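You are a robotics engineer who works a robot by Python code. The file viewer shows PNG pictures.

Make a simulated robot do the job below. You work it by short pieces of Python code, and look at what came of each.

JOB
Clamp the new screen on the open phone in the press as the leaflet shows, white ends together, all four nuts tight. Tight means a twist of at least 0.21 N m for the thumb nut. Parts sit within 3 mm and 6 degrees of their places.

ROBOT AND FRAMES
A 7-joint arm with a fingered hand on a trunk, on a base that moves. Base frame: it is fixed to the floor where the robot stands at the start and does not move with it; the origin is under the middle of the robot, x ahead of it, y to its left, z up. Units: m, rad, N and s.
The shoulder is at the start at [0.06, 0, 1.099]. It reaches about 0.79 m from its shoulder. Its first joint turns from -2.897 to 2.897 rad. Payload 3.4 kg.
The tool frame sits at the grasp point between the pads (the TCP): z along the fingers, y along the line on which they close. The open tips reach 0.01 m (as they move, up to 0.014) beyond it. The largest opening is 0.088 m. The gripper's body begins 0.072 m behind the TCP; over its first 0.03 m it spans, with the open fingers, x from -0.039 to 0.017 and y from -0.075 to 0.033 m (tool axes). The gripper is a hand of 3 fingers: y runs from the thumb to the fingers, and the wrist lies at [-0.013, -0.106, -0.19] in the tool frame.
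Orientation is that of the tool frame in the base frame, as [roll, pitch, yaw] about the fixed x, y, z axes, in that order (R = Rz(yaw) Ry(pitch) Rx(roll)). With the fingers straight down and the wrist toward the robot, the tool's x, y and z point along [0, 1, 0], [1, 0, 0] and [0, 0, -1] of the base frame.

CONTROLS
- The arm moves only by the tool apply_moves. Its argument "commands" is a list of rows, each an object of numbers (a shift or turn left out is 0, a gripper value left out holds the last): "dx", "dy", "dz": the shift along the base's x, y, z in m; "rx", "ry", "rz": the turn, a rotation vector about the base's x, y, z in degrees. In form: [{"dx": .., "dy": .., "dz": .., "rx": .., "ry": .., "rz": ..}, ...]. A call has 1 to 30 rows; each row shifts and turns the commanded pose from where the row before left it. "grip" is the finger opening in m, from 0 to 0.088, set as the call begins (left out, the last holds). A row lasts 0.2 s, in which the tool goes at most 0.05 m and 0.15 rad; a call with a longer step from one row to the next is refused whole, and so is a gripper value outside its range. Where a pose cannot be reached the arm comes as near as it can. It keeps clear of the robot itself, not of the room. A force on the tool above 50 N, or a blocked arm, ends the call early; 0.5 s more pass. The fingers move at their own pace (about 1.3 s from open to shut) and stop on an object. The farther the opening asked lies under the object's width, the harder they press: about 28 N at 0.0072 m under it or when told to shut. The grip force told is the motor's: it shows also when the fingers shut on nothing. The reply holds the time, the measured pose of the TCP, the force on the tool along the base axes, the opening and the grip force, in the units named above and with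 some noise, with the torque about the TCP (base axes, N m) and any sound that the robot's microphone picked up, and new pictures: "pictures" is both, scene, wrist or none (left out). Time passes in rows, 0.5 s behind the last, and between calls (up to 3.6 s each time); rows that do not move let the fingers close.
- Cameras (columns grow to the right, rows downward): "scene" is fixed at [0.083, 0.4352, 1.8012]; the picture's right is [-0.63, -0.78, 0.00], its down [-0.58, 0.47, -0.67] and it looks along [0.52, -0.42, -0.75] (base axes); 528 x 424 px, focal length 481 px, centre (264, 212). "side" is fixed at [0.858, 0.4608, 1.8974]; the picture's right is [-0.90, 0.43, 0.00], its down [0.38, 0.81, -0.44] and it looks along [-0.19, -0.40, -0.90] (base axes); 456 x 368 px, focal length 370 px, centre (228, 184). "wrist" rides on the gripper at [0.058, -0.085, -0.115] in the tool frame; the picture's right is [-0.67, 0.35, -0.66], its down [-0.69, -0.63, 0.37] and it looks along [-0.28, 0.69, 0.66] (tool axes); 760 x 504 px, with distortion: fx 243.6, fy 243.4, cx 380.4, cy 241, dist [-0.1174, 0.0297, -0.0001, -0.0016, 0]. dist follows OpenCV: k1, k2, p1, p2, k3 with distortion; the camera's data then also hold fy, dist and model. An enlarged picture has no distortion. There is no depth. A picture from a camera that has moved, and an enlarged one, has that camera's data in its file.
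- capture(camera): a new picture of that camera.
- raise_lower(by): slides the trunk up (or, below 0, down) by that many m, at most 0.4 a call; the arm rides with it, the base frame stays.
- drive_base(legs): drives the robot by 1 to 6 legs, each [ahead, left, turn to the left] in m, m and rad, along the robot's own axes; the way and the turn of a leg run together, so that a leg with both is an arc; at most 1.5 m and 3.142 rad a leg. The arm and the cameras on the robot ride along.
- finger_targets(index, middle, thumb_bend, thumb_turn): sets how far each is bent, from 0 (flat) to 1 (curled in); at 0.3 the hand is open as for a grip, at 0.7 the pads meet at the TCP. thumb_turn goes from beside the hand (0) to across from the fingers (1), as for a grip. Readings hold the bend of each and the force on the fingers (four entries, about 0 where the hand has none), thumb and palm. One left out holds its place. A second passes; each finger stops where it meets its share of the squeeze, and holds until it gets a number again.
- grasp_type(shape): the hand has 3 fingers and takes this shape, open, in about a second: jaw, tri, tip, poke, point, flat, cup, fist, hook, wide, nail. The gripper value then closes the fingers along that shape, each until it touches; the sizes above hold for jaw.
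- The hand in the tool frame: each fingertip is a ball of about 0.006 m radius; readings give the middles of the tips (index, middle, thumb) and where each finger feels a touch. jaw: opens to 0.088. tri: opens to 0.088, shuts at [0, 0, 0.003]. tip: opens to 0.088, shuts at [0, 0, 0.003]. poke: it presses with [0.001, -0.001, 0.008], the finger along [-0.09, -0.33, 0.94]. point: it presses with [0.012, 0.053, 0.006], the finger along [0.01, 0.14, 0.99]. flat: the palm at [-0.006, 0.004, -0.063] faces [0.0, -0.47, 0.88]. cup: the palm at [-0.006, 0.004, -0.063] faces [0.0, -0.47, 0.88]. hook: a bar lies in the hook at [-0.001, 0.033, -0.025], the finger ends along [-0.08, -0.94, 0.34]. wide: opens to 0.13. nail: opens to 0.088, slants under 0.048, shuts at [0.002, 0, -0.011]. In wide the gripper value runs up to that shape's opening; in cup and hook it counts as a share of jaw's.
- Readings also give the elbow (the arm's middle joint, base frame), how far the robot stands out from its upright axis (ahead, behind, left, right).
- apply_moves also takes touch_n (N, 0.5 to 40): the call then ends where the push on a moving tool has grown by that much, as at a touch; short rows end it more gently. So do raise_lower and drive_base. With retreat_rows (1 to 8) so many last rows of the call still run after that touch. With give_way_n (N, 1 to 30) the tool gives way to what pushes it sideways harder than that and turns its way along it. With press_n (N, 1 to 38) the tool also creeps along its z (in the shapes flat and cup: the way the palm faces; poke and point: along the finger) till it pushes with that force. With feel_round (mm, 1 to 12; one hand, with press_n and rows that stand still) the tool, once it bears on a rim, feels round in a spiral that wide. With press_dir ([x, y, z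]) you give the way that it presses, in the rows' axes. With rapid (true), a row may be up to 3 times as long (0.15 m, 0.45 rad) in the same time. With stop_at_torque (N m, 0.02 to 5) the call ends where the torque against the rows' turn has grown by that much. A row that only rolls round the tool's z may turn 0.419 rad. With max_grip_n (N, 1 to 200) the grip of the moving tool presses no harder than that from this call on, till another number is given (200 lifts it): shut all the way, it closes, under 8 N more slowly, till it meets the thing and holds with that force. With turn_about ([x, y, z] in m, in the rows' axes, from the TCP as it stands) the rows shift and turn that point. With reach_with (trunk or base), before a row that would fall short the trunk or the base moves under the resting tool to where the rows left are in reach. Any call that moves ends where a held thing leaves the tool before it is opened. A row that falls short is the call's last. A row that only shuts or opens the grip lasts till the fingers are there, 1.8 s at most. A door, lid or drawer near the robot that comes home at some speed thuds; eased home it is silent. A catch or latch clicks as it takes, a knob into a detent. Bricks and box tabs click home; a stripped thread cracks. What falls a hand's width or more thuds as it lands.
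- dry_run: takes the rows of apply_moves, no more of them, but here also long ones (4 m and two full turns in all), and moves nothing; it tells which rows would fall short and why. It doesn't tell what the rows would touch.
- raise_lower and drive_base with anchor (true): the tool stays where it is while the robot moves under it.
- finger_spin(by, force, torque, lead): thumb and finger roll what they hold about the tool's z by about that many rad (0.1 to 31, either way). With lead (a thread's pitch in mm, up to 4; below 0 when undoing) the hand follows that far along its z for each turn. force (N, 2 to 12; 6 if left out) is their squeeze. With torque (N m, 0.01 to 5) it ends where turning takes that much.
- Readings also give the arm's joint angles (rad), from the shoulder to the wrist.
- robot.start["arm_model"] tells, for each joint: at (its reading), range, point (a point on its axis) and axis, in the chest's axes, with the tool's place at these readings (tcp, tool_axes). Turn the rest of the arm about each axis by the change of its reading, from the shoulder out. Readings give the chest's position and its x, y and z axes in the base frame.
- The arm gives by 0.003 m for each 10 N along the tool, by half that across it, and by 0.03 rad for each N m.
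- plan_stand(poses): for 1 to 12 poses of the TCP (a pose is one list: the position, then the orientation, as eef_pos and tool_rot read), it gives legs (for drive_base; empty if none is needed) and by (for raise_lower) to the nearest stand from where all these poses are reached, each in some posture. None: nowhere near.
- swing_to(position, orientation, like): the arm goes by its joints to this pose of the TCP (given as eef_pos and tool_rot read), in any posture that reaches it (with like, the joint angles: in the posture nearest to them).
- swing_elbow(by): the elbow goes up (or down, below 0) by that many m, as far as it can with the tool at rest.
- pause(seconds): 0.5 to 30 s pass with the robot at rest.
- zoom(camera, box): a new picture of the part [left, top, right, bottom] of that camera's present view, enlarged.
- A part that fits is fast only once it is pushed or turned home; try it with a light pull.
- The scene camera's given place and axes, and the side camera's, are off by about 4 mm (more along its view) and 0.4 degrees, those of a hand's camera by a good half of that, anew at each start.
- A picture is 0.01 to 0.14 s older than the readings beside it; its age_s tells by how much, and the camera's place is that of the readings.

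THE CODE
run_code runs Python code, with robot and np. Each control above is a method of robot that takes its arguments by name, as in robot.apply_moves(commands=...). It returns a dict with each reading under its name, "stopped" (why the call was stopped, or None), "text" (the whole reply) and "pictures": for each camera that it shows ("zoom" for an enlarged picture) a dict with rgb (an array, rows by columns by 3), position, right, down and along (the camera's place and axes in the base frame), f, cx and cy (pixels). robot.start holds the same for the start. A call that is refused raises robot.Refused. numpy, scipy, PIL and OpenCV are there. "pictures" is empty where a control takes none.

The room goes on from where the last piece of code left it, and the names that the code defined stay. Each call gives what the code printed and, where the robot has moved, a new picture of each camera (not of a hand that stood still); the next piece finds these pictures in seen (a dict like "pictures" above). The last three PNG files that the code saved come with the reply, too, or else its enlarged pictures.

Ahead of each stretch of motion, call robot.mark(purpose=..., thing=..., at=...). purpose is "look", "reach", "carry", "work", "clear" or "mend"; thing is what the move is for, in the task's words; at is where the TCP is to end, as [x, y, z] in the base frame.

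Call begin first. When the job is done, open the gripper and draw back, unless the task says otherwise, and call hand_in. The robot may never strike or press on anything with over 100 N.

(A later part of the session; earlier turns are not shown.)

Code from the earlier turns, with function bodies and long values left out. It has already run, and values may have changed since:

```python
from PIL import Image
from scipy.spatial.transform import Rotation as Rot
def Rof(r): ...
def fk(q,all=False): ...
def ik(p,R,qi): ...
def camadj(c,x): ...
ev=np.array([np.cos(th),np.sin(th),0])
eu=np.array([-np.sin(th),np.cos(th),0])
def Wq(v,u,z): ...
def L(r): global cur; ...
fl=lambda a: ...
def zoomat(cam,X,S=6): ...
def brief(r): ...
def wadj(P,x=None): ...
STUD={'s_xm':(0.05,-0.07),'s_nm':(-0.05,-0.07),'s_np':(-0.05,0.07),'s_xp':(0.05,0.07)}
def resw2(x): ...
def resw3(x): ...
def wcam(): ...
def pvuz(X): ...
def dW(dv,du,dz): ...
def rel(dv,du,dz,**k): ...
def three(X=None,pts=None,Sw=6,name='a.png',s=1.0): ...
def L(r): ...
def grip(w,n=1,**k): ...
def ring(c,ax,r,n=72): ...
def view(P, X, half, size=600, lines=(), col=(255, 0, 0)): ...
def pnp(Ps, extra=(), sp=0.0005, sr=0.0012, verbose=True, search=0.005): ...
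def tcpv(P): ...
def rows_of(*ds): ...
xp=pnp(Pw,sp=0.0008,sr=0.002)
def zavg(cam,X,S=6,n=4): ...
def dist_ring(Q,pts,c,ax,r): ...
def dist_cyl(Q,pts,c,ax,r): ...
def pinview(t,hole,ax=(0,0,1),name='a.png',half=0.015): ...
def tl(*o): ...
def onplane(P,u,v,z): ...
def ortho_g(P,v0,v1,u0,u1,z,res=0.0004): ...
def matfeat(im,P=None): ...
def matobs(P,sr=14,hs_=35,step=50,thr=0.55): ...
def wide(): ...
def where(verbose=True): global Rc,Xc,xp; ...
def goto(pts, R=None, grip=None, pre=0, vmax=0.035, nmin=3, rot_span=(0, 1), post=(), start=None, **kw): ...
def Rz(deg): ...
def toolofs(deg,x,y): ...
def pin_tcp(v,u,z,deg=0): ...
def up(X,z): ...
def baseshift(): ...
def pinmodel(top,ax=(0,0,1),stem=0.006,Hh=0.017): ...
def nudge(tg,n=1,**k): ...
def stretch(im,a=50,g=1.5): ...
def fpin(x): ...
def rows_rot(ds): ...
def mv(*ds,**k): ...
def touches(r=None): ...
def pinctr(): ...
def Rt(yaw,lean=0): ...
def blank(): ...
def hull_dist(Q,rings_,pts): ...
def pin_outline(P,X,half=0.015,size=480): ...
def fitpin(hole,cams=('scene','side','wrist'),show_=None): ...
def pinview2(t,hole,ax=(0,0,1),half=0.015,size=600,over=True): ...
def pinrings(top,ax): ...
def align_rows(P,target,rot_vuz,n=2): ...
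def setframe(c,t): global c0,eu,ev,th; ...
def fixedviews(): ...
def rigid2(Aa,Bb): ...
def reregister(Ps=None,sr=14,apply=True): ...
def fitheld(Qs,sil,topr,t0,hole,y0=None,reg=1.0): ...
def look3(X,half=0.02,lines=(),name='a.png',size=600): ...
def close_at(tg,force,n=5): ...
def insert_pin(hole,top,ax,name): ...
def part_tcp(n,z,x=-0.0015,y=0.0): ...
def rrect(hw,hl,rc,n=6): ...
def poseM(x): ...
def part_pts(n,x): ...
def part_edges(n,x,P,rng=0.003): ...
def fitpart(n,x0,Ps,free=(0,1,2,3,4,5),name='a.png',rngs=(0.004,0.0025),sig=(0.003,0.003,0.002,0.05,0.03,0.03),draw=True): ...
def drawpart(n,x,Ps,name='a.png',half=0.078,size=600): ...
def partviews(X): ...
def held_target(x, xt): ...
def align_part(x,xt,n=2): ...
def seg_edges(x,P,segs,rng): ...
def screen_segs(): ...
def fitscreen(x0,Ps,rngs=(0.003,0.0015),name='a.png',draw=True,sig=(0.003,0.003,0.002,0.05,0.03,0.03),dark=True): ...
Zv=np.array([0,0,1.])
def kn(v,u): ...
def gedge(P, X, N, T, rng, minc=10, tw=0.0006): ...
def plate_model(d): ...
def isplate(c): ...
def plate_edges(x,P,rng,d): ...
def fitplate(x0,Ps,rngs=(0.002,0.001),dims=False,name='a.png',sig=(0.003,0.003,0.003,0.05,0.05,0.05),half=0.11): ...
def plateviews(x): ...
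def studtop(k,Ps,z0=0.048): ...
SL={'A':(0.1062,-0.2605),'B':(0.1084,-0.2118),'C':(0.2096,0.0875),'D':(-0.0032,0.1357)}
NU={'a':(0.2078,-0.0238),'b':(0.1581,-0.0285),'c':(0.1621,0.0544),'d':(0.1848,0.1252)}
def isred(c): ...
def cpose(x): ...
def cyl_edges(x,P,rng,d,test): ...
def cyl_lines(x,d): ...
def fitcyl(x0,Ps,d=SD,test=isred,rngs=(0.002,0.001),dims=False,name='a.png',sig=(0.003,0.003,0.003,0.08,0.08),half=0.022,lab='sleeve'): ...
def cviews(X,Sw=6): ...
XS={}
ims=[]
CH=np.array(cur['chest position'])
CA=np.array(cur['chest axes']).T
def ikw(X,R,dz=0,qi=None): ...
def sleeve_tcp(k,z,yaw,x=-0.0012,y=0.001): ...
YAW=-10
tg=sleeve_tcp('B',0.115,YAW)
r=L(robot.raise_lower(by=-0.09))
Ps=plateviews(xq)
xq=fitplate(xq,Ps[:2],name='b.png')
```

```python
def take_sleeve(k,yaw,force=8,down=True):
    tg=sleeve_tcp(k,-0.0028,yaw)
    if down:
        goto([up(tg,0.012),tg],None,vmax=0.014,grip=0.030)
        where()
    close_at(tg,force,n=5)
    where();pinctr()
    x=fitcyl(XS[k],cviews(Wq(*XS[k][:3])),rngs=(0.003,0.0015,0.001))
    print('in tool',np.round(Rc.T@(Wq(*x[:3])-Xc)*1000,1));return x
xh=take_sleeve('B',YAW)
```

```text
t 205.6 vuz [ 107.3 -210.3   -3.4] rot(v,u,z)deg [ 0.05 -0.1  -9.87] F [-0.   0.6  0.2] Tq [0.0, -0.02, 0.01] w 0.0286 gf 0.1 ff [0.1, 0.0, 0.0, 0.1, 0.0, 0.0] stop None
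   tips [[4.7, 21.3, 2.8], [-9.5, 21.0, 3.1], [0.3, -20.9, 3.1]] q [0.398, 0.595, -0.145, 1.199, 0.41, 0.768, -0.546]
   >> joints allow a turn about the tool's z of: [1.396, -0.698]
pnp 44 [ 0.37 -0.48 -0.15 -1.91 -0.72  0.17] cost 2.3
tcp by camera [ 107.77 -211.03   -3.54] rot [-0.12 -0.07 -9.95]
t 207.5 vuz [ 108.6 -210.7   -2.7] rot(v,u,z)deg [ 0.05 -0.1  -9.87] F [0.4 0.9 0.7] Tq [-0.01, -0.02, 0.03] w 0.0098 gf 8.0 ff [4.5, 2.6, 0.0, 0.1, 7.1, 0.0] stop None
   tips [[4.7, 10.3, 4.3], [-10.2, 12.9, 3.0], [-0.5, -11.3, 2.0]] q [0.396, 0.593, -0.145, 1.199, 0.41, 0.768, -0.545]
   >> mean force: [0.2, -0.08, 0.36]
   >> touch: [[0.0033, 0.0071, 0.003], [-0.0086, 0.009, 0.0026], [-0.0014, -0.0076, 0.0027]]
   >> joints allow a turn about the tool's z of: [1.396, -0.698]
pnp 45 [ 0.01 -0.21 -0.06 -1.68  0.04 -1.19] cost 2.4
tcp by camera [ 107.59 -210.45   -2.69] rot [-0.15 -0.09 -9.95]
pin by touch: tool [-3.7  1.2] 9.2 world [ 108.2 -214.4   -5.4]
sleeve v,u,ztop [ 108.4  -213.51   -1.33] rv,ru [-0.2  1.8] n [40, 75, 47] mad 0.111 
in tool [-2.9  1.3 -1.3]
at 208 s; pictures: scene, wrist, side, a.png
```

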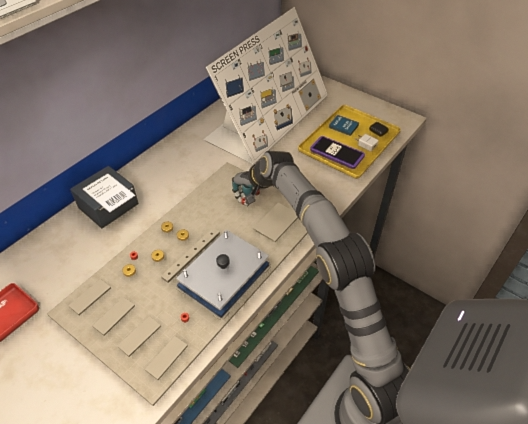

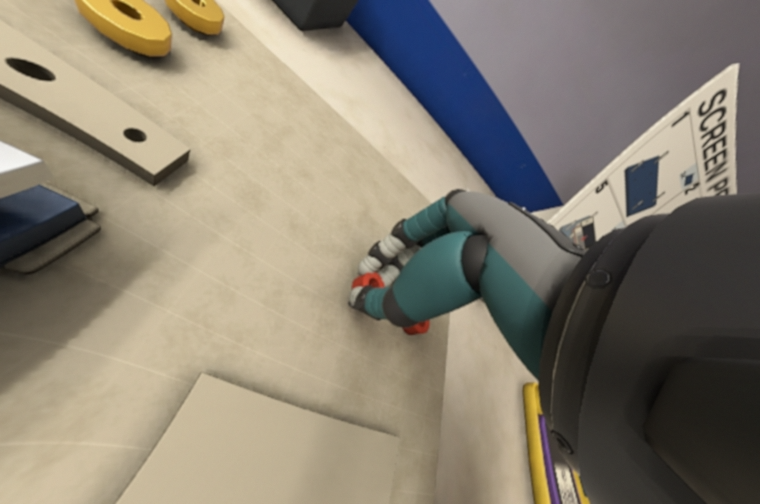

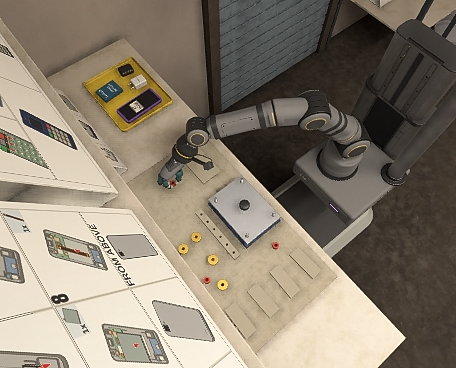

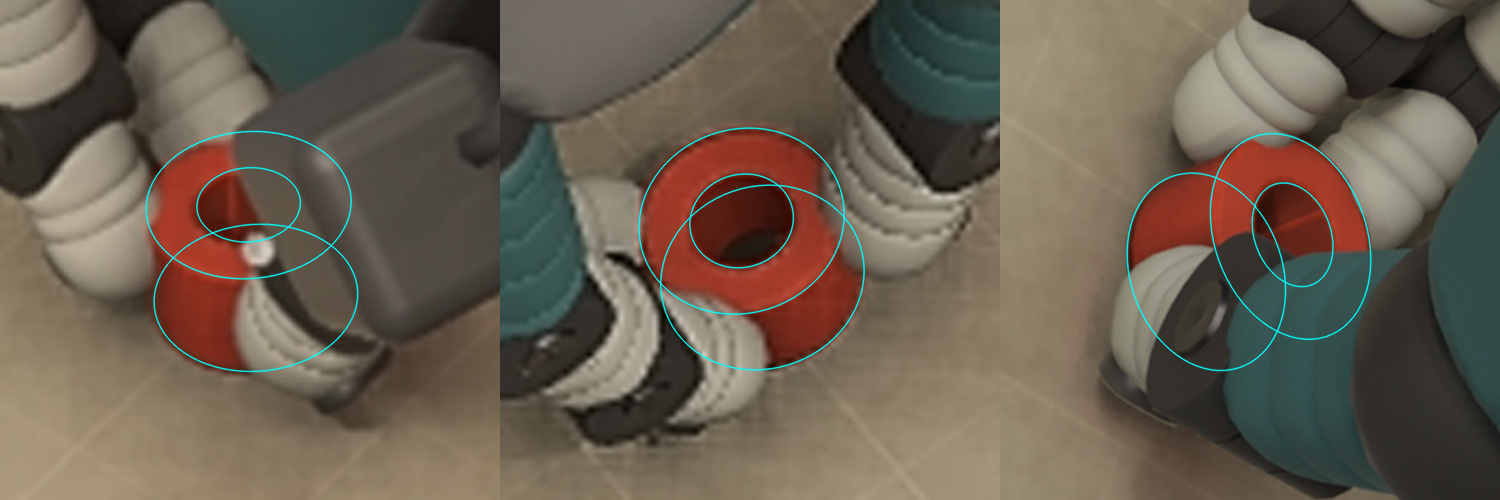

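```python
def held_cyl(x,xt,yaw=None):
    # tool pose that stands the held cylinder upright with its top at xt
    o,R=cpose(x);ax=R[:,2];w=np.cross(ax,Zv);D=Rot.from_rotvec(w).as_matrix()
    if yaw is not None: D=Rot.from_rotvec(np.radians(yaw)*Zv).as_matrix()@D
    return Wq(*xt)+D@(Xc-o),D@Rof(cur)
def inhand(x):
    o,R=cpose(x);return Rc.T@(o-Xc),Rc.T@R[:,2]
def fromhand(h):
    o=Xc+Rc@h[0];a=Rc@h[1];return np.r_[pvuz(o),-(a@eu),a@ev]
def carry_sleeve(x,stud,label,level=0.5):
    global hh
    hh=inhand(x);x=x.copy();x[3:]*=level
    tg,Rg=held_cyl(x,[*STUD[stud],0.0635])
    robot.mark(purpose='carry',thing=label,at=fl(up(tg,0.037)))
    a=up(Xc,0.083);b=up(tg,0.083)
    goto([up(Xc,0.04),a*0.9+b*0.1,(a+b)/2,a*0.1+b*0.9,up(tg,0.075),tg],Rg,rot_span=(0.1,0.8))
    where();pinctr()
    x=fromhand(hh);x=fitcyl(x,cviews(Wq(*x[:3])),rngs=(0.002,0.0015,0.001));return x
xh=carry_sleeve(xh,'s_xm','red sleeve 1')
```

```text
t 210.1 vuz [ 49.6 -66.8  62.1] rot(v,u,z)deg [  0.2   -0.97 -10.1 ] F [-0.4 -1.5 -0.1] Tq [0.0, 0.03, -0.02] w 0.0099 gf 8.6 ff [4.1, 3.2, 0.0, 0.0, 7.2, 0.0] stop None
   tips [[4.5, 10.1, 3.5], [-9.0, 11.3, 3.1], [-0.5, -11.3, 2.0]] q [0.08, 0.112, -0.162, 1.663, 0.105, 0.71, -0.129]
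   >> touch: [[0.003, 0.006, 0.0042], [-0.0083, 0.0079, 0.003], [-0.0009, -0.0067, 0.0014]]
   >> joints allow a turn about the tool's z of: [1.92, -1.745]
pnp 40 [-1.2  -0.23 -0.4  -2.59 -1.96 -0.3 ] cost 6.4
tcp by camera [ 49.32 -66.18  61.99] rot [  0.03  -0.95 -10.02]
pin by touch: tool [-3.6  1.1] 8.3 world [ 49.8 -70.   59.1]
sleeve v,u,ztop [ 50.08 -69.54  63.26] rv,ru [0.4 1.3] n [30, 77, 46] mad 0.086
at 210 s; pictures: scene, wrist, side, a.png
```

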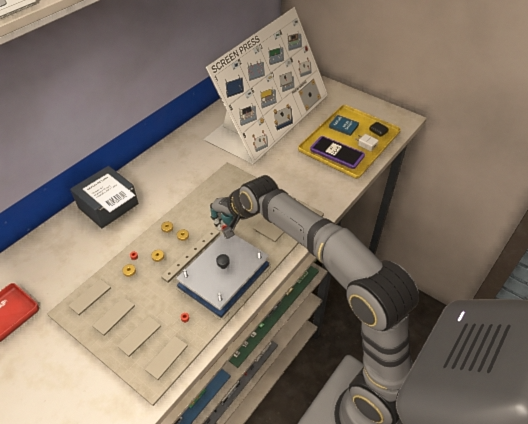

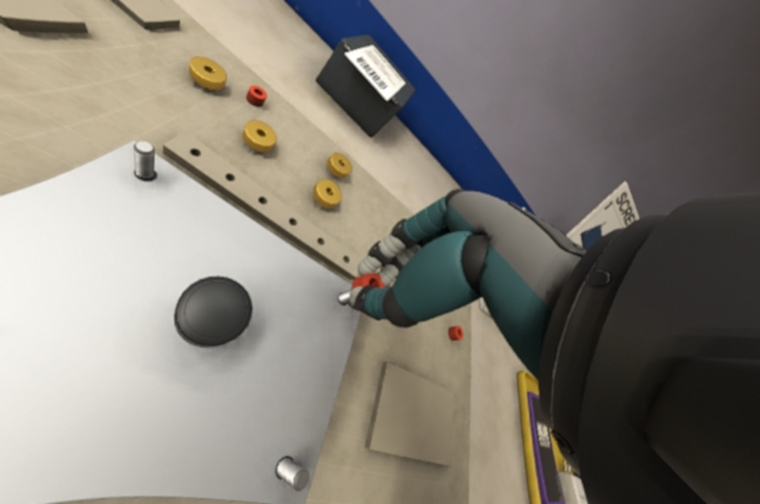

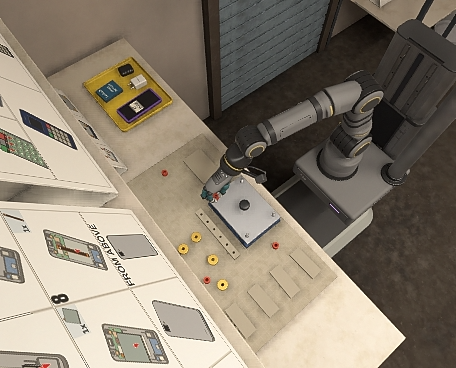

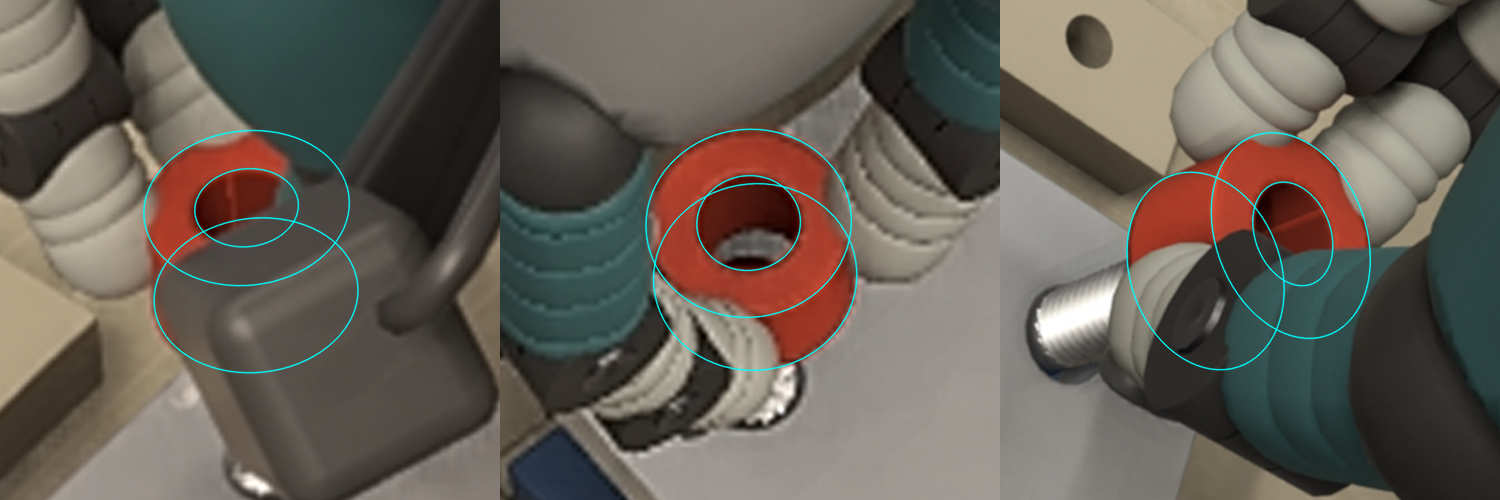

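```python
def studcheck(name='a.png'):
    rowsI=[]
    for cam in ('scene','side'):
        rowsI.append(np.hstack([studtop(k,[zavg(cam,Wq(*STUD[k],0.048),6,3)])[0] for k in STUD]))
    rowsI.append(np.hstack([studtop(k,[camadj(wadj(zoomat('wrist',Wq(*STUD[k],0.048),5)),xp)])[0] for k in STUD]))
    Image.fromarray(np.vstack(rowsI)).save(name)
studcheck()
```

```text
at 210 s; pictures: a.png
```

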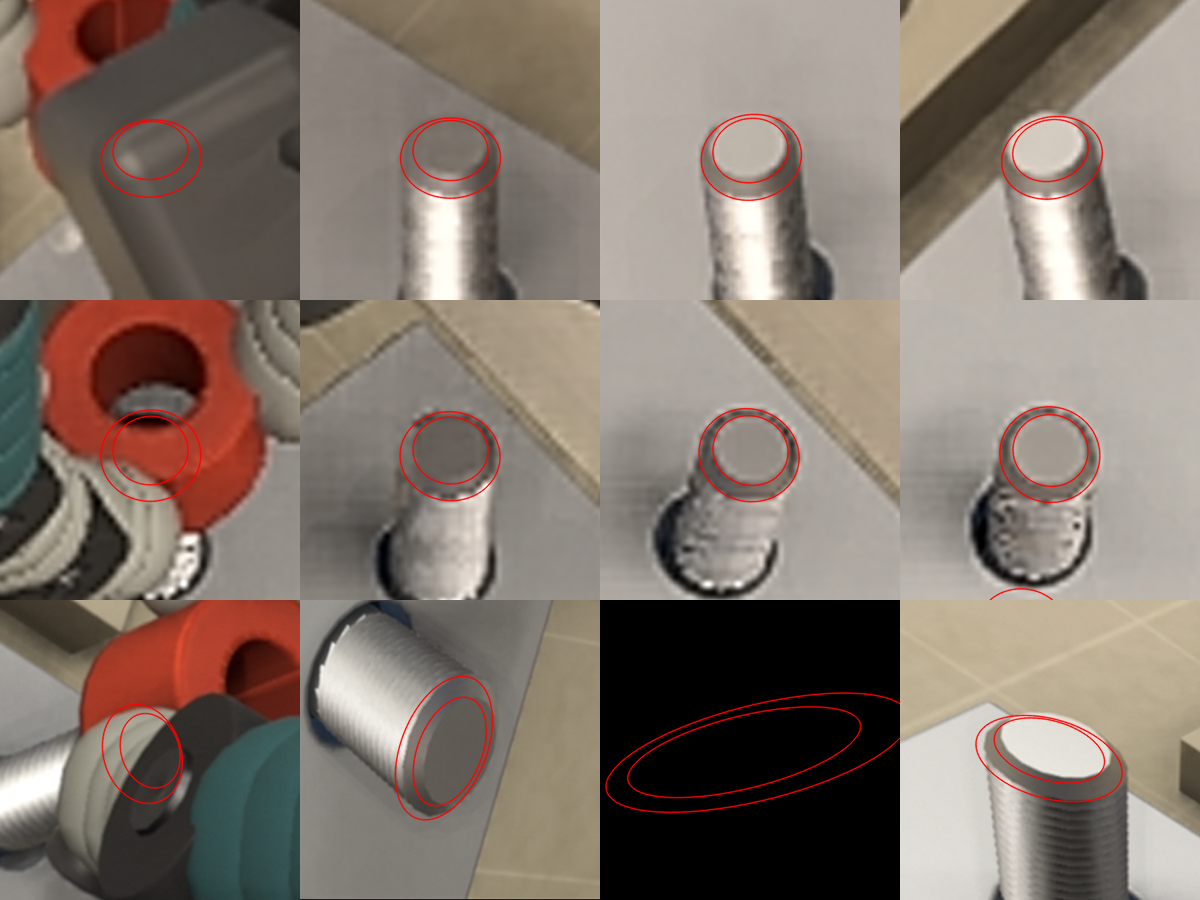

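```python
def sleeve_down(x,stud):
    o,R=cpose(x);b=pvuz(o-R[:,2]*0.009);d=np.array(STUD[stud])-b[:2];H=x[2]-0.0384
    print('correction',np.round(d*1000,2),'to go',round(H*1000,1))
    rest=H-0.0075-0.0015
    rows=[(d[0]*0.7,d[1]*0.7,-0.001),(d[0]*0.3,d[1]*0.3,-0.0013),(0,0,-0.0015),(0,0,-0.0017),(0,0,-0.002)]+[(0,0,-rest/4)]*4+[(0,0,-0.001)]*3
    mv(*rows,touch_n=2.5)
    where()
    x=fromhand(inh);return fitcyl(x,cviews(Wq(*x[:3])),rngs=(0.002,0.0015,0.001))
inh=inhand(xh)
xh=sleeve_down(xh,'s_xm')
```

```text
correction [ 0.11 -0.52] to go 24.9
t 212.6 vuz [ 49.9 -67.3  38.3] rot(v,u,z)deg [  0.2   -1.03 -10.1 ] F [-0.2 -0.3  2.1] Tq [-0.02, -0.01, -0.01] w 0.01 gf 7.9 ff [4.2, 3.5, 0.1, 0.0, 7.7, 0.0] stop None
   tips [[5.0, 9.7, 3.0], [-9.0, 11.3, 3.1], [-0.5, -11.3, 2.0]] q [0.084, 0.122, -0.159, 1.728, 0.12, 0.635, -0.147]
   >> touch: [[0.0028, 0.0063, 0.0023], [-0.0077, 0.0074, 0.0033], [-0.0019, -0.007, 0.0015]]
   >> joints allow a turn about the tool's z of: [2.094, -1.92]
pnp 36 [-0.94 -0.18 -0.17 -3.03 -1.5  -0.35] cost 7.0
tcp by camera [ 48.79 -66.95  37.95] rot [  0.02  -0.97 -10.04]
sleeve v,u,ztop [ 49.4  -70.4   39.64] rv,ru [0.1 0.2] n [27, 69, 33] mad 0.125
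at 213 s; pictures: scene, wrist, side, a.png
```

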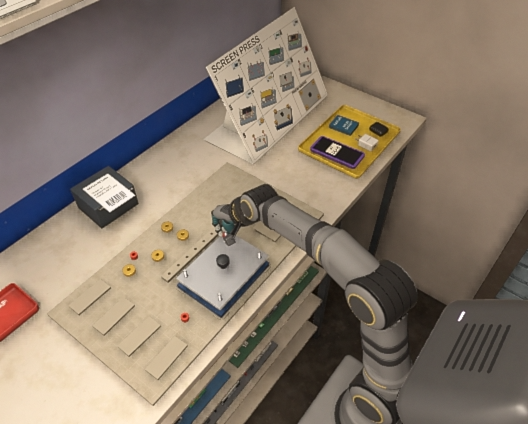

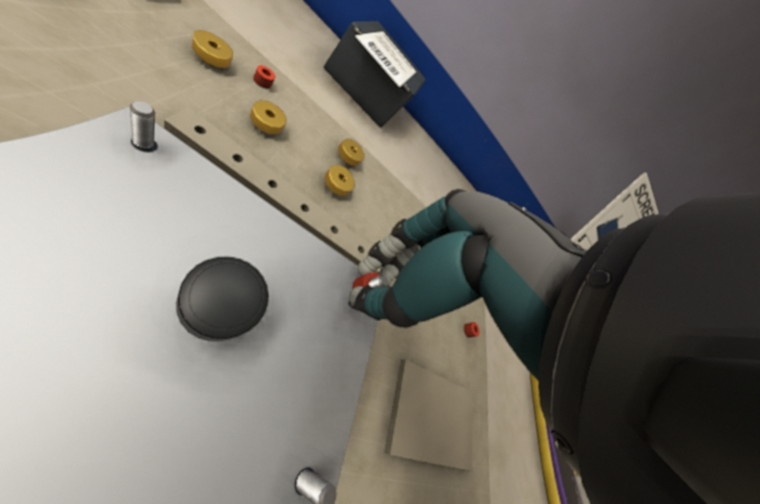

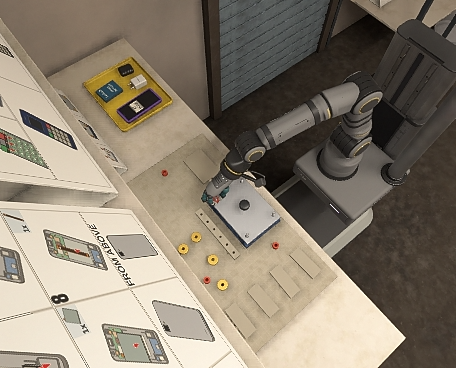

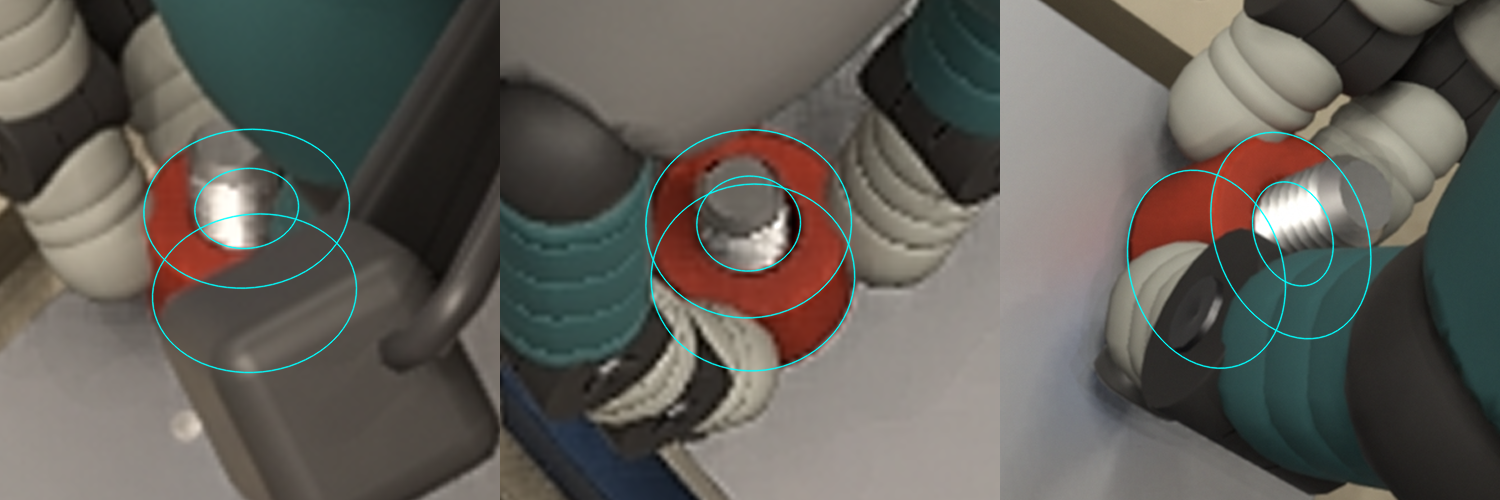

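```python
def release(label,w=0.030):
    robot.mark(purpose='clear',thing=label,at=fl(up(Xc,0.075)))
    r=L(robot.apply_moves(commands=[{'dz':0.0006}]+[{'dz':0.0}]*2,grip=w,pictures='none'));brief(r)
    where()
def reach_sleeve(k,label,yaw,zt=0.08):
    tg=sleeve_tcp(k,0.010,yaw)
    robot.mark(purpose='reach',thing=label,at=fl(up(tg,-0.003)))
    a=up(Xc,zt);b=up(tg,zt)
    goto([up(Xc,0.065),a*0.95+b*0.05,(a+b)/2,a*0.05+b*0.95,up(tg,0.035),tg],Rt(yaw),rot_span=(0.15,0.8))
    where()
    XS[k]=fitcyl(XS[k],cviews(Wq(*XS[k][:3])),sig=(0.003,0.003,0.003,1e-4,1e-4))
release('red sleeve 1')
print(cur['fingertips'])
x1=fitcyl([0.05,-0.07,0.0385,0,0],cviews(Wq(0.05,-0.07,0.038)),name='b.png')
```

```text
t 214.9 vuz [ 49.8 -67.   36.7] rot(v,u,z)deg [  0.21  -0.86 -10.1 ] F [-0.7  0.2  1.9] Tq [0.03, 0.01, 0.01] w 0.0298 gf 0.0 ff [0.0, 0.0, 0.1, 0.0, 1.2, 0.0] stop None
   tips [[4.7, 20.6, 4.4], [-8.6, 21.1, 3.7], [0.1, -21.4, 3.4]] q [0.086, 0.126, -0.159, 1.728, 0.122, 0.634, -0.148]
   >> mean force: [-0.02, 0.0, 0.71]
   >> touch: [-, -, [0.0027, -0.0244, 0.0096]]
   >> joints allow a turn about the tool's z of: [2.094, -1.745]
pnp 34 [-1.01 -1.3  -1.39 -1.19 -1.34  0.1 ] cost 5.5
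tcp by camera [ 49.1  -67.3   36.46] rot [  0.02  -0.85 -10.04]
[[0.0047, 0.0206, 0.0044], [-0.0086, 0.0211, 0.0037], [0.0001, -0.0214, 0.0034]]
sleeve v,u,ztop [ 49.91 -70.5   38.83] rv,ru [-0.9 -0.1] n [32, 84, 75] mad 0.076
at 215 s; pictures: scene, wrist, side, b.png
```

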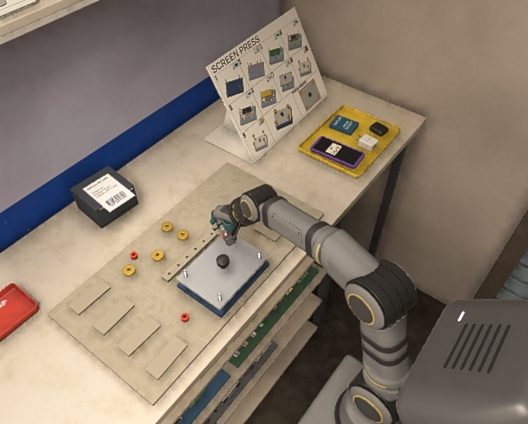

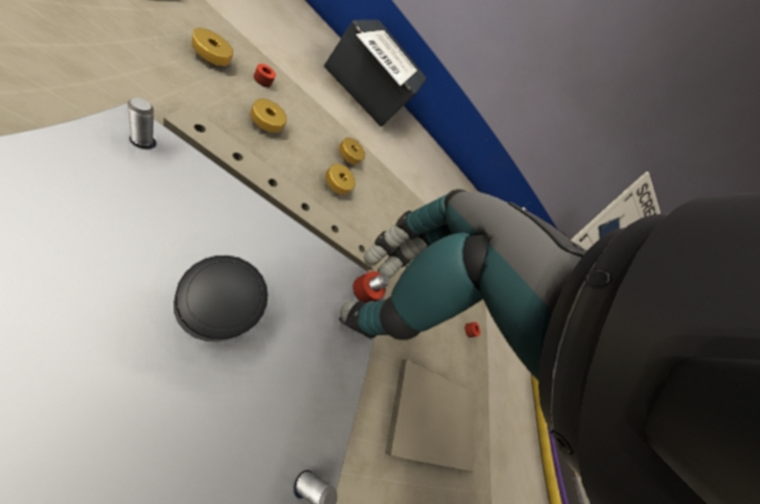

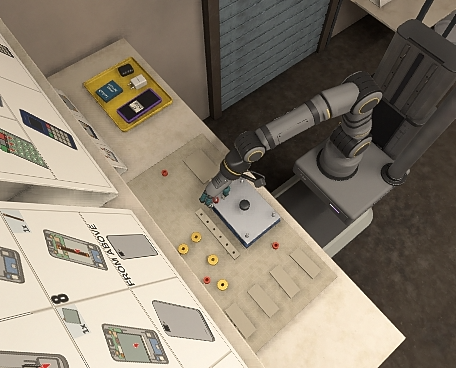

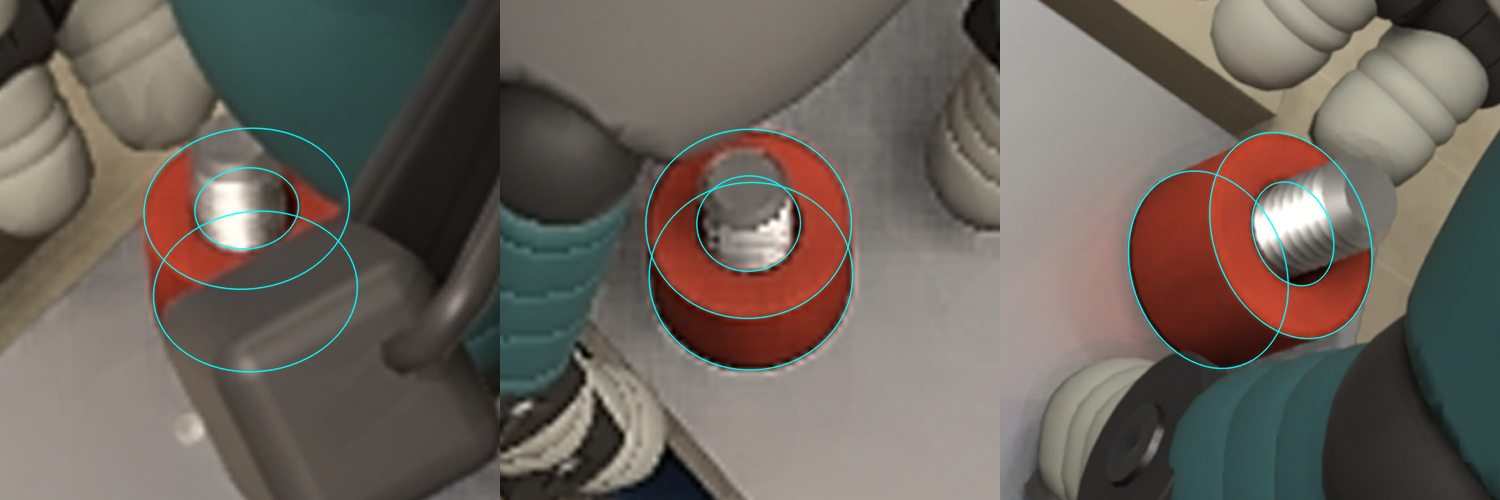

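```python
reach_sleeve('A','red sleeve 2',YAW)
def sleeve_tcp(k,z,yaw,x=-0.002,y=0.0012):
    o=toolofs(yaw,x,y);return Wq(XS[k][0]-o[0],XS[k][1]-o[1],z)
def take_sleeve(k,yaw,force=8):
    tg=sleeve_tcp(k,-0.0026,yaw)
    goto([up(tg,0.003),tg],None,vmax=0.009)
    where()
    close_at(tg,force,n=4)
    where();pinctr()
    x=fitcyl(XS[k],cviews(Wq(*XS[k][:3])),rngs=(0.003,0.0015,0.001))
    print('in tool',np.round(Rc.T@(Wq(*x[:3])-Xc)*1000,1));return x
if np.linalg.norm((Xc-sleeve_tcp('A',0.01,YAW)))<0.003: xh=take_sleeve('A',YAW)
```

```text
t 218.0 vuz [ 106.1 -260.1    9.3] rot(v,u,z)deg [ 0.11 -0.04 -9.81] F [-0.2  1.3 -0.5] Tq [-0.02, 0.02, 0.02] w 0.029 gf 0.0 ff [0.0, 0.0, 0.1, 0.0, 0.1, 0.0] stop None
   tips [[4.7, 20.6, 4.4], [-8.6, 21.1, 3.7], [0.4, -22.0, 2.1]] q [0.496, 0.709, -0.15, 0.977, 0.452, 0.899, -0.606]
   >> joints allow a turn about the tool's z of: [1.396, -0.349]
pnp 45 [ 0.49  0.32 -1.01 -2.16 -0.57 -0.3 ] cost 3.6
tcp by camera [ 104.93 -259.35    9.35] rot [-0.12 -0.03 -9.91]
sleeve v,u,ztop [ 105.89 -260.49   -1.62] rv,ru [-0. -0.] n [93, 97, 86] mad 0.173 
t 219.1 vuz [ 106.2 -255.8   -2.2] rot(v,u,z)deg [ 0.12  0.08 -9.92] F [0.4 0.1 0.6] Tq [-0.01, -0.02, 0.0] w 0.029 gf 0.0 ff [0.0, 0.0, 0.0, 0.0, 0.0, 0.0] stop None
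   tips [[4.7, 20.6, 4.4], [-8.6, 21.1, 3.7], [0.4, -22.0, 2.1]] q [0.494, 0.707, -0.145, 1.019, 0.457, 0.862, -0.618]
   >> joints allow a turn about the tool's z of: [1.396, -0.524]
pnp 36 [-0.21  0.45 -0.04 -2.64 -1.07  0.47] cost 2.6
tcp by camera [ 105.06 -257.6    -2.46] rot [-0.1   0.01 -9.94]
t 221.0 vuz [ 106.2 -256.    -2.1] rot(v,u,z)deg [ 0.12  0.08 -9.92] F [-0.8  0.3 -0.1] Tq [0.01, -0.01, 0.0] w 0.0109 gf 5.0 ff [3.3, 2.9, 0.1, 0.0, 5.0, 0.0] stop None
   tips [[5.1, 9.2, 3.0], [-9.1, 9.9, 4.3], [0.3, -12.7, 1.8]] q [0.494, 0.707, -0.145, 1.018, 0.457, 0.862, -0.618]
   >> mean force: [0.0, 0.06, -0.13]
   >> touch: [[0.0031, 0.0068, 0.0034], [-0.0069, 0.0075, 0.004], [-0.0004, -0.0088, 0.0026]]
   >> joints allow a turn about the tool's z of: [1.396, -0.524]
pnp 37 [-0.12  0.22 -0.25 -2.26 -1.31  0.52] cost 2.0
tcp by camera [ 105.12 -257.96   -2.63] rot [-0.11 -0.02 -9.93]
pin by touch: tool [-2.4 -0.2] 8.9 world [ 104.6 -260.3   -6. ]
sleeve v,u,ztop [ 104.58 -259.39   -1.27] rv,ru [2.4 1.2] n [61, 79, 56] mad 0.152 
in tool [-1.5 -0.3 -1.3]
at 221 s; pictures: scene, wrist, side, a.png
```

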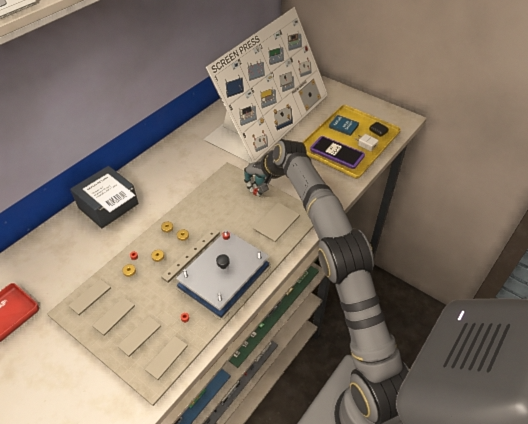

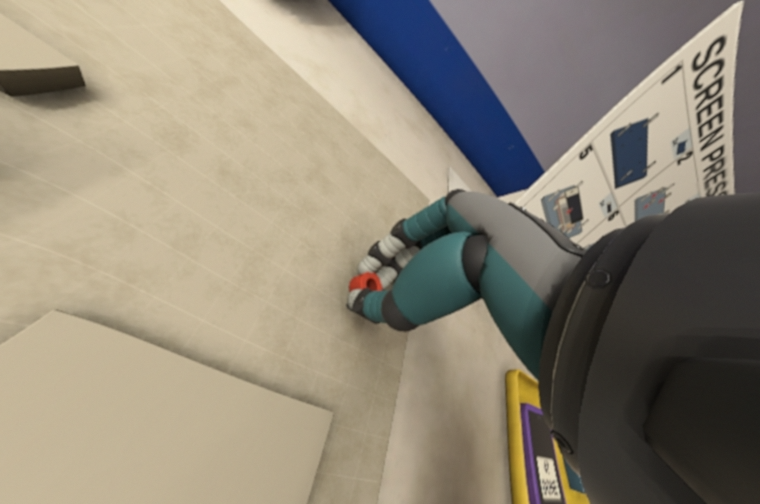

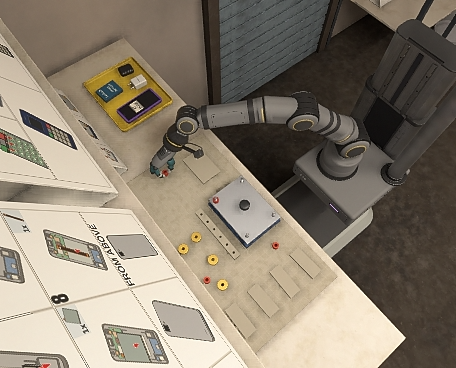

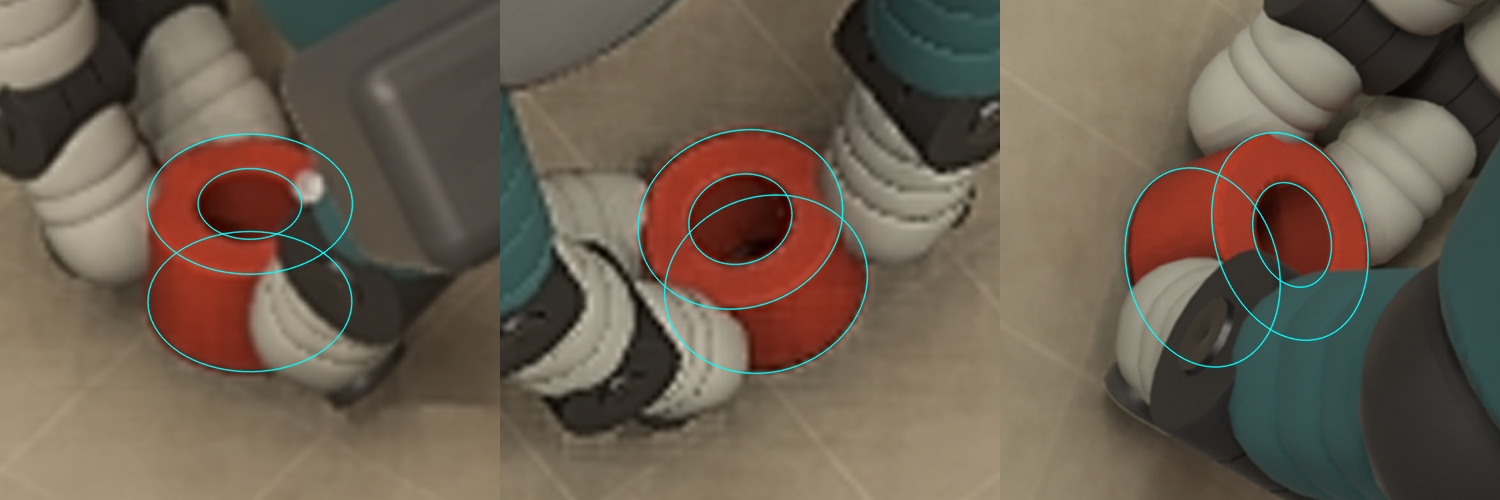

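```python
xh=carry_sleeve(xh,'s_nm','red sleeve 2')
```

```text
t 224.2 vuz [-50.1 -68.2  62.3] rot(v,u,z)deg [ -0.88  -0.82 -10.09] F [ 0.4 -0.4  0. ] Tq [-0.01, 0.02, -0.01] w 0.0096 gf 7.8 ff [4.7, 4.3, 0.0, 0.0, 7.1, 0.0] stop None
   tips [[4.5, 8.8, 4.4], [-9.1, 9.9, 4.3], [0.3, -12.7, 1.8]] q [0.236, -0.253, -0.063, 2.04, 0.093, 0.7, -0.199]
   >> touch: [[0.0037, 0.0057, 0.0035], [-0.0056, 0.0072, 0.0027], [0.0003, -0.009, 0.0026]]
   >> joints allow a turn about the tool's z of: [2.269, -2.094]
pnp 48 [ 0.01  0.63 -1.59 -3.72 -0.65 -0.19] cost 8.5
tcp by camera [-50.46 -68.6   63.09] rot [ -1.16  -0.82 -10.07]
pin by touch: tool [-2.1 -0.7] 8.6 world [-51.5 -70.6  60.2]
sleeve v,u,ztop [-51.21 -70.16  64.6 ] rv,ru [-0.2  0.5] n [64, 65, 52] mad 0.095
at 224 s; pictures: scene, wrist, side, a.png
```

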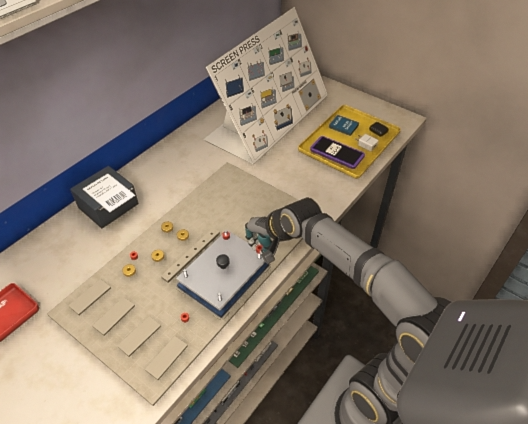

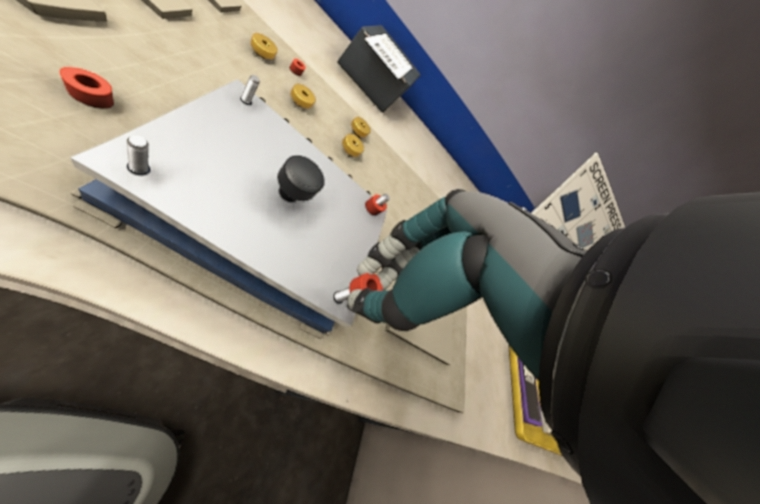

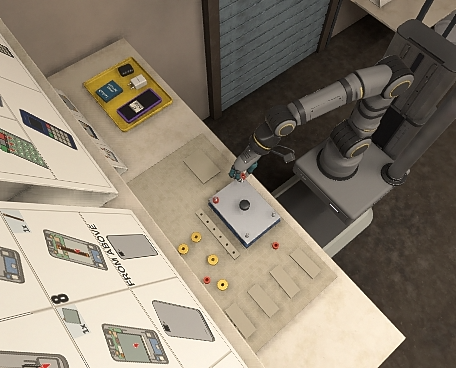

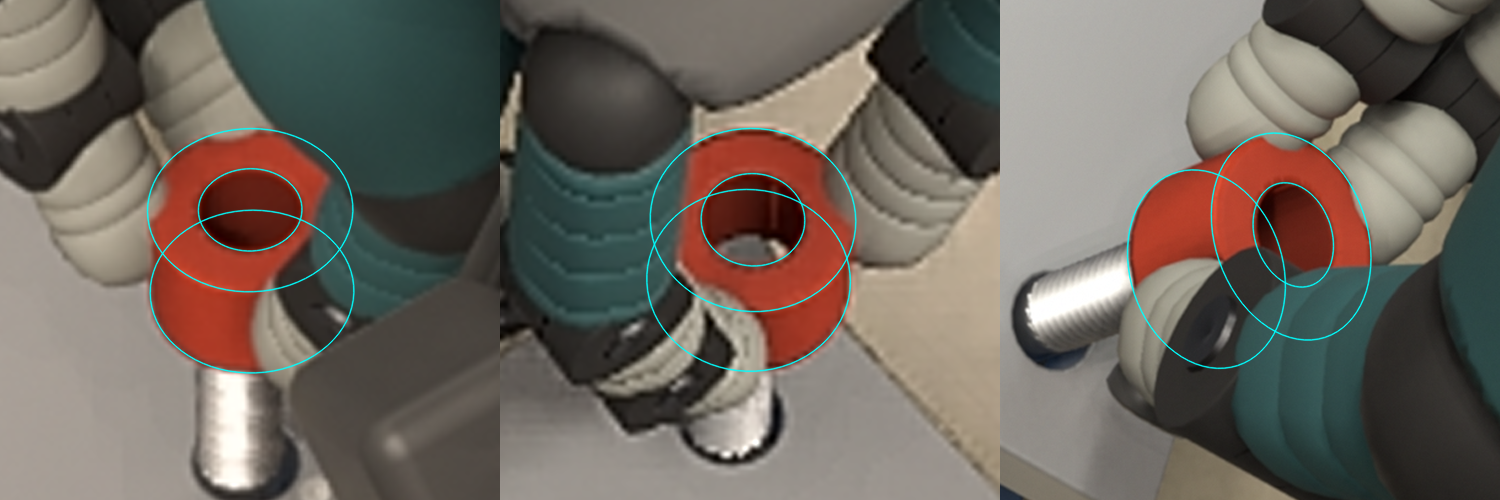

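```python
def sleeve_down(x,stud):
    inh=inhand(x)
    o,R=cpose(x);b=pvuz(o-R[:,2]*0.009);d=np.array(STUD[stud])-b[:2];H=x[2]-0.0392
    print('correction',np.round(d*1000,2),'to go',round(H*1000,1))
    rest=H-0.0075-0.002
    rows=[(d[0]*0.7,d[1]*0.7,-0.001),(d[0]*0.3,d[1]*0.3,-0.0013),(0,0,-0.0015),(0,0,-0.0017),(0,0,-0.002)]+[(0,0,-rest/4)]*4+[(0,0,-0.0013),(0,0,-0.0007)]
    mv(*rows,touch_n=2.5)
    where()
    x=fromhand(inh);return fitcyl(x,cviews(Wq(*x[:3])),rngs=(0.002,0.0015,0.001))
xh=sleeve_down(xh,'s_nm')
```

```text
correction [1.29 0.19] to go 25.4
t 226.9 vuz [-48.  -68.1  37.5] rot(v,u,z)deg [ -0.76  -0.83 -10.09] F [0.2 0.3 0.3] Tq [-0.02, -0.01, 0.0] w 0.0096 gf 8.3 ff [4.7, 4.3, 0.0, 0.0, 7.1, 0.0] stop None
   tips [[5.2, 8.1, 2.4], [-9.1, 9.9, 4.3], [0.3, -12.7, 1.8]] q [0.23, -0.232, -0.068, 2.103, 0.105, 0.616, -0.211]
   >> touch: [[0.0028, 0.0055, 0.0031], [-0.0056, 0.0078, 0.0027], [0.0004, -0.0086, 0.0016]]
   >> joints allow a turn about the tool's z of: [2.618, -2.443]
pnp 30 [ 0.26  0.33 -1.17 -1.42 -0.38 -0.19] cost 3.1
tcp by camera [-48.43 -68.49  37.57] rot [ -1.09  -0.77 -10.07]
sleeve v,u,ztop [-49.4  -70.12  38.85] rv,ru [0.3 0.6] n [48, 50, 38] mad 0.154
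at 227 s; pictures: scene, wrist, side, a.png
```

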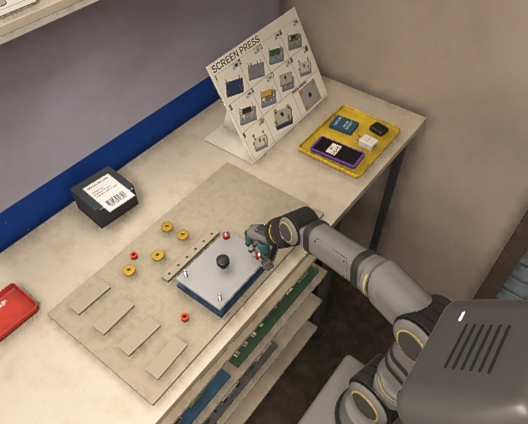

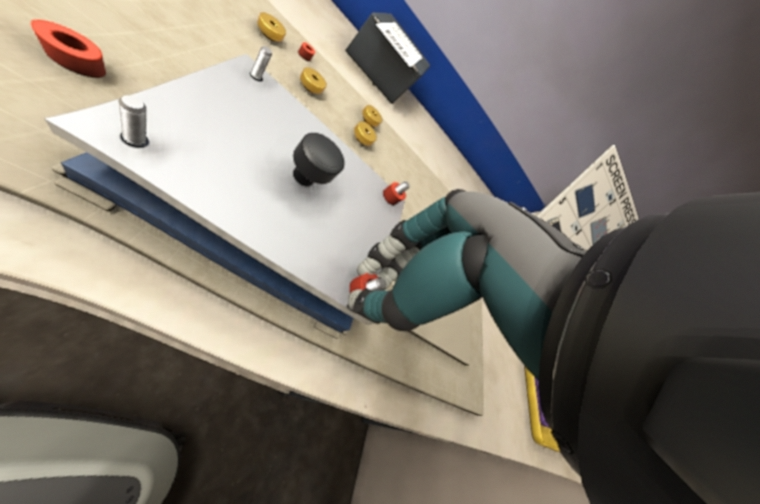

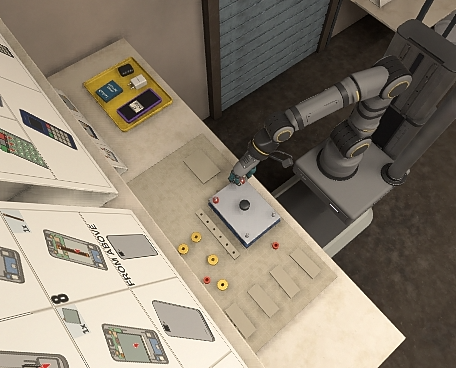

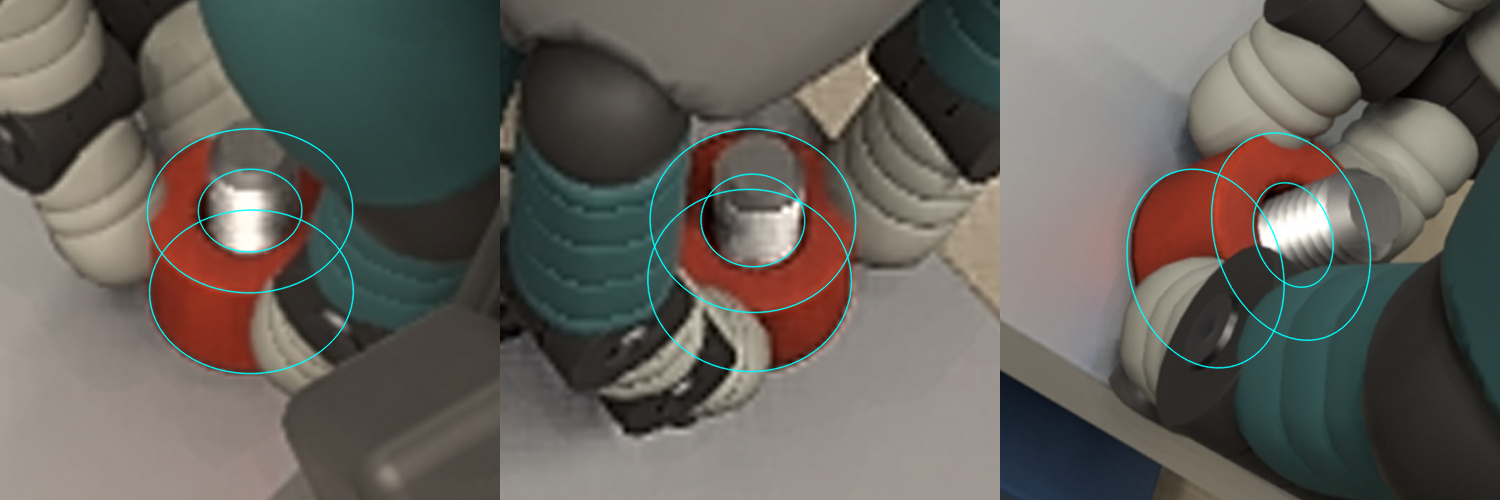

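```python
release('red sleeve 2')
if max(cur['finger forces'])<1.5:
    reach_sleeve('D','red sleeve 3',YAW,zt=0.083)
    if np.linalg.norm((Xc-sleeve_tcp('D',0.01,YAW)))<0.003: xh=take_sleeve('D',YAW)
```

```text
t 228.6 vuz [-48.1 -68.1  37.4] rot(v,u,z)deg [ -0.76  -0.83 -10.09] F [-0.7 -0.  -0.3] Tq [0.01, 0.03, 0.01] w 0.0299 gf 0.0 ff [0.0, 0.0, 0.0, 0.0, 0.0, 0.1] stop None
   tips [[5.0, 20.1, 3.8], [-9.7, 21.2, 3.9], [0.3, -22.0, 1.8]] q [0.23, -0.232, -0.068, 2.103, 0.105, 0.616, -0.211]
   >> mean force: [0.21, 0.5, 0.21]
   >> joints allow a turn about the tool's z of: [2.443, -2.443]
pnp 30 [ 0.15  0.5  -1.35 -1.64 -0.44 -0.62] cost 3.2
tcp by camera [-48.53 -68.37  37.42] rot [ -1.12  -0.76 -10.09]
t 231.8 vuz [ -4.4 138.7   9.2] rot(v,u,z)deg [-0.35 -0.   -9.81] F [ 0.3  0.1 -0.5] Tq [-0.01, 0.01, 0.02] w 0.0299 gf 0.0 ff [0.0, 0.0, 0.0, 0.1, 0.0, 0.0] stop None
   tips [[5.0, 20.1, 3.8], [-9.7, 21.2, 3.9], [0.3, -22.0, 1.8]] q [0.129, -0.007, 0.497, 1.962, -0.501, 0.674, 0.834]
   >> joints allow a turn about the tool's z of: [1.92, -2.793]
pnp 23 [-1.1  -0.68 -1.31 -1.74 -2.32 -1.41] cost 4.6
tcp by camera [ -3.64 139.5    9.28] rot [-0.48  0.02 -9.76]
sleeve v,u,ztop [ -3.5  136.38  -1.29] rv,ru [-0. -0.] n [22, 25, 84] mad 0.054 
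t 232.7 vuz [ -3.5 137.6  -2.1] rot(v,u,z)deg [-0.34  0.06 -9.81] F [-0.7  1.   0.2] Tq [0.0, 0.02, 0.0] w 0.0299 gf 0.1 ff [0.1, 0.0, 0.1, 0.0, 0.1, 0.0] stop None
   tips [[5.0, 20.1, 3.8], [-9.7, 21.2, 3.9], [0.3, -22.0, 1.8]] q [0.129, 0.005, 0.496, 1.988, -0.532, 0.642, 0.867]
   >> joints allow a turn about the tool's z of: [1.92, -0.175]
pnp 18 [-1.04  0.35 -0.48 -0.44 -0.46 -0.54] cost 1.2
tcp by camera [ -3.71 138.39  -1.91] rot [-0.4   0.12 -9.8 ]
t 234.5 vuz [ -4.2 139.9  -2.9] rot(v,u,z)deg [-0.34  0.06 -9.81] F [0.1 0.2 0.4] Tq [-0.01, 0.05, 0.0] w 0.011 gf 5.4 ff [2.7, 2.7, 0.0, 0.1, 4.1, 0.1] stop None
   tips [[5.3, 10.0, 3.2], [-9.1, 9.0, 2.3], [0.0, -14.1, 1.7]] q [0.129, 0.002, 0.496, 1.993, -0.531, 0.641, 0.869]
   >> mean force: [0.04, -0.04, 0.08]
   >> touch: [[0.0021, 0.0076, 0.0032], [-0.0055, 0.0062, 0.0035], [-0.0001, -0.0099, 0.0026]]
   >> joints allow a turn about the tool's z of: [1.92, -0.175]
pnp 22 [ 0.01  0.7   0.05 -1.2  -0.3   0.87] cost 1.4
tcp by camera [ -4.95 138.4   -2.43] rot [-0.33  0.09 -9.79]
pin by touch: tool [-0.2 -1. ] 8.9 world [ -6.  138.3  -5.5]
sleeve v,u,ztop [ -5.17 137.82  -0.96] rv,ru [1.1 2.1] n [28, 26, 59] mad 0.102 
in tool [-0.6 -0.1 -1.5]
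at 235 s; pictures: scene, wrist, side, a.png
```

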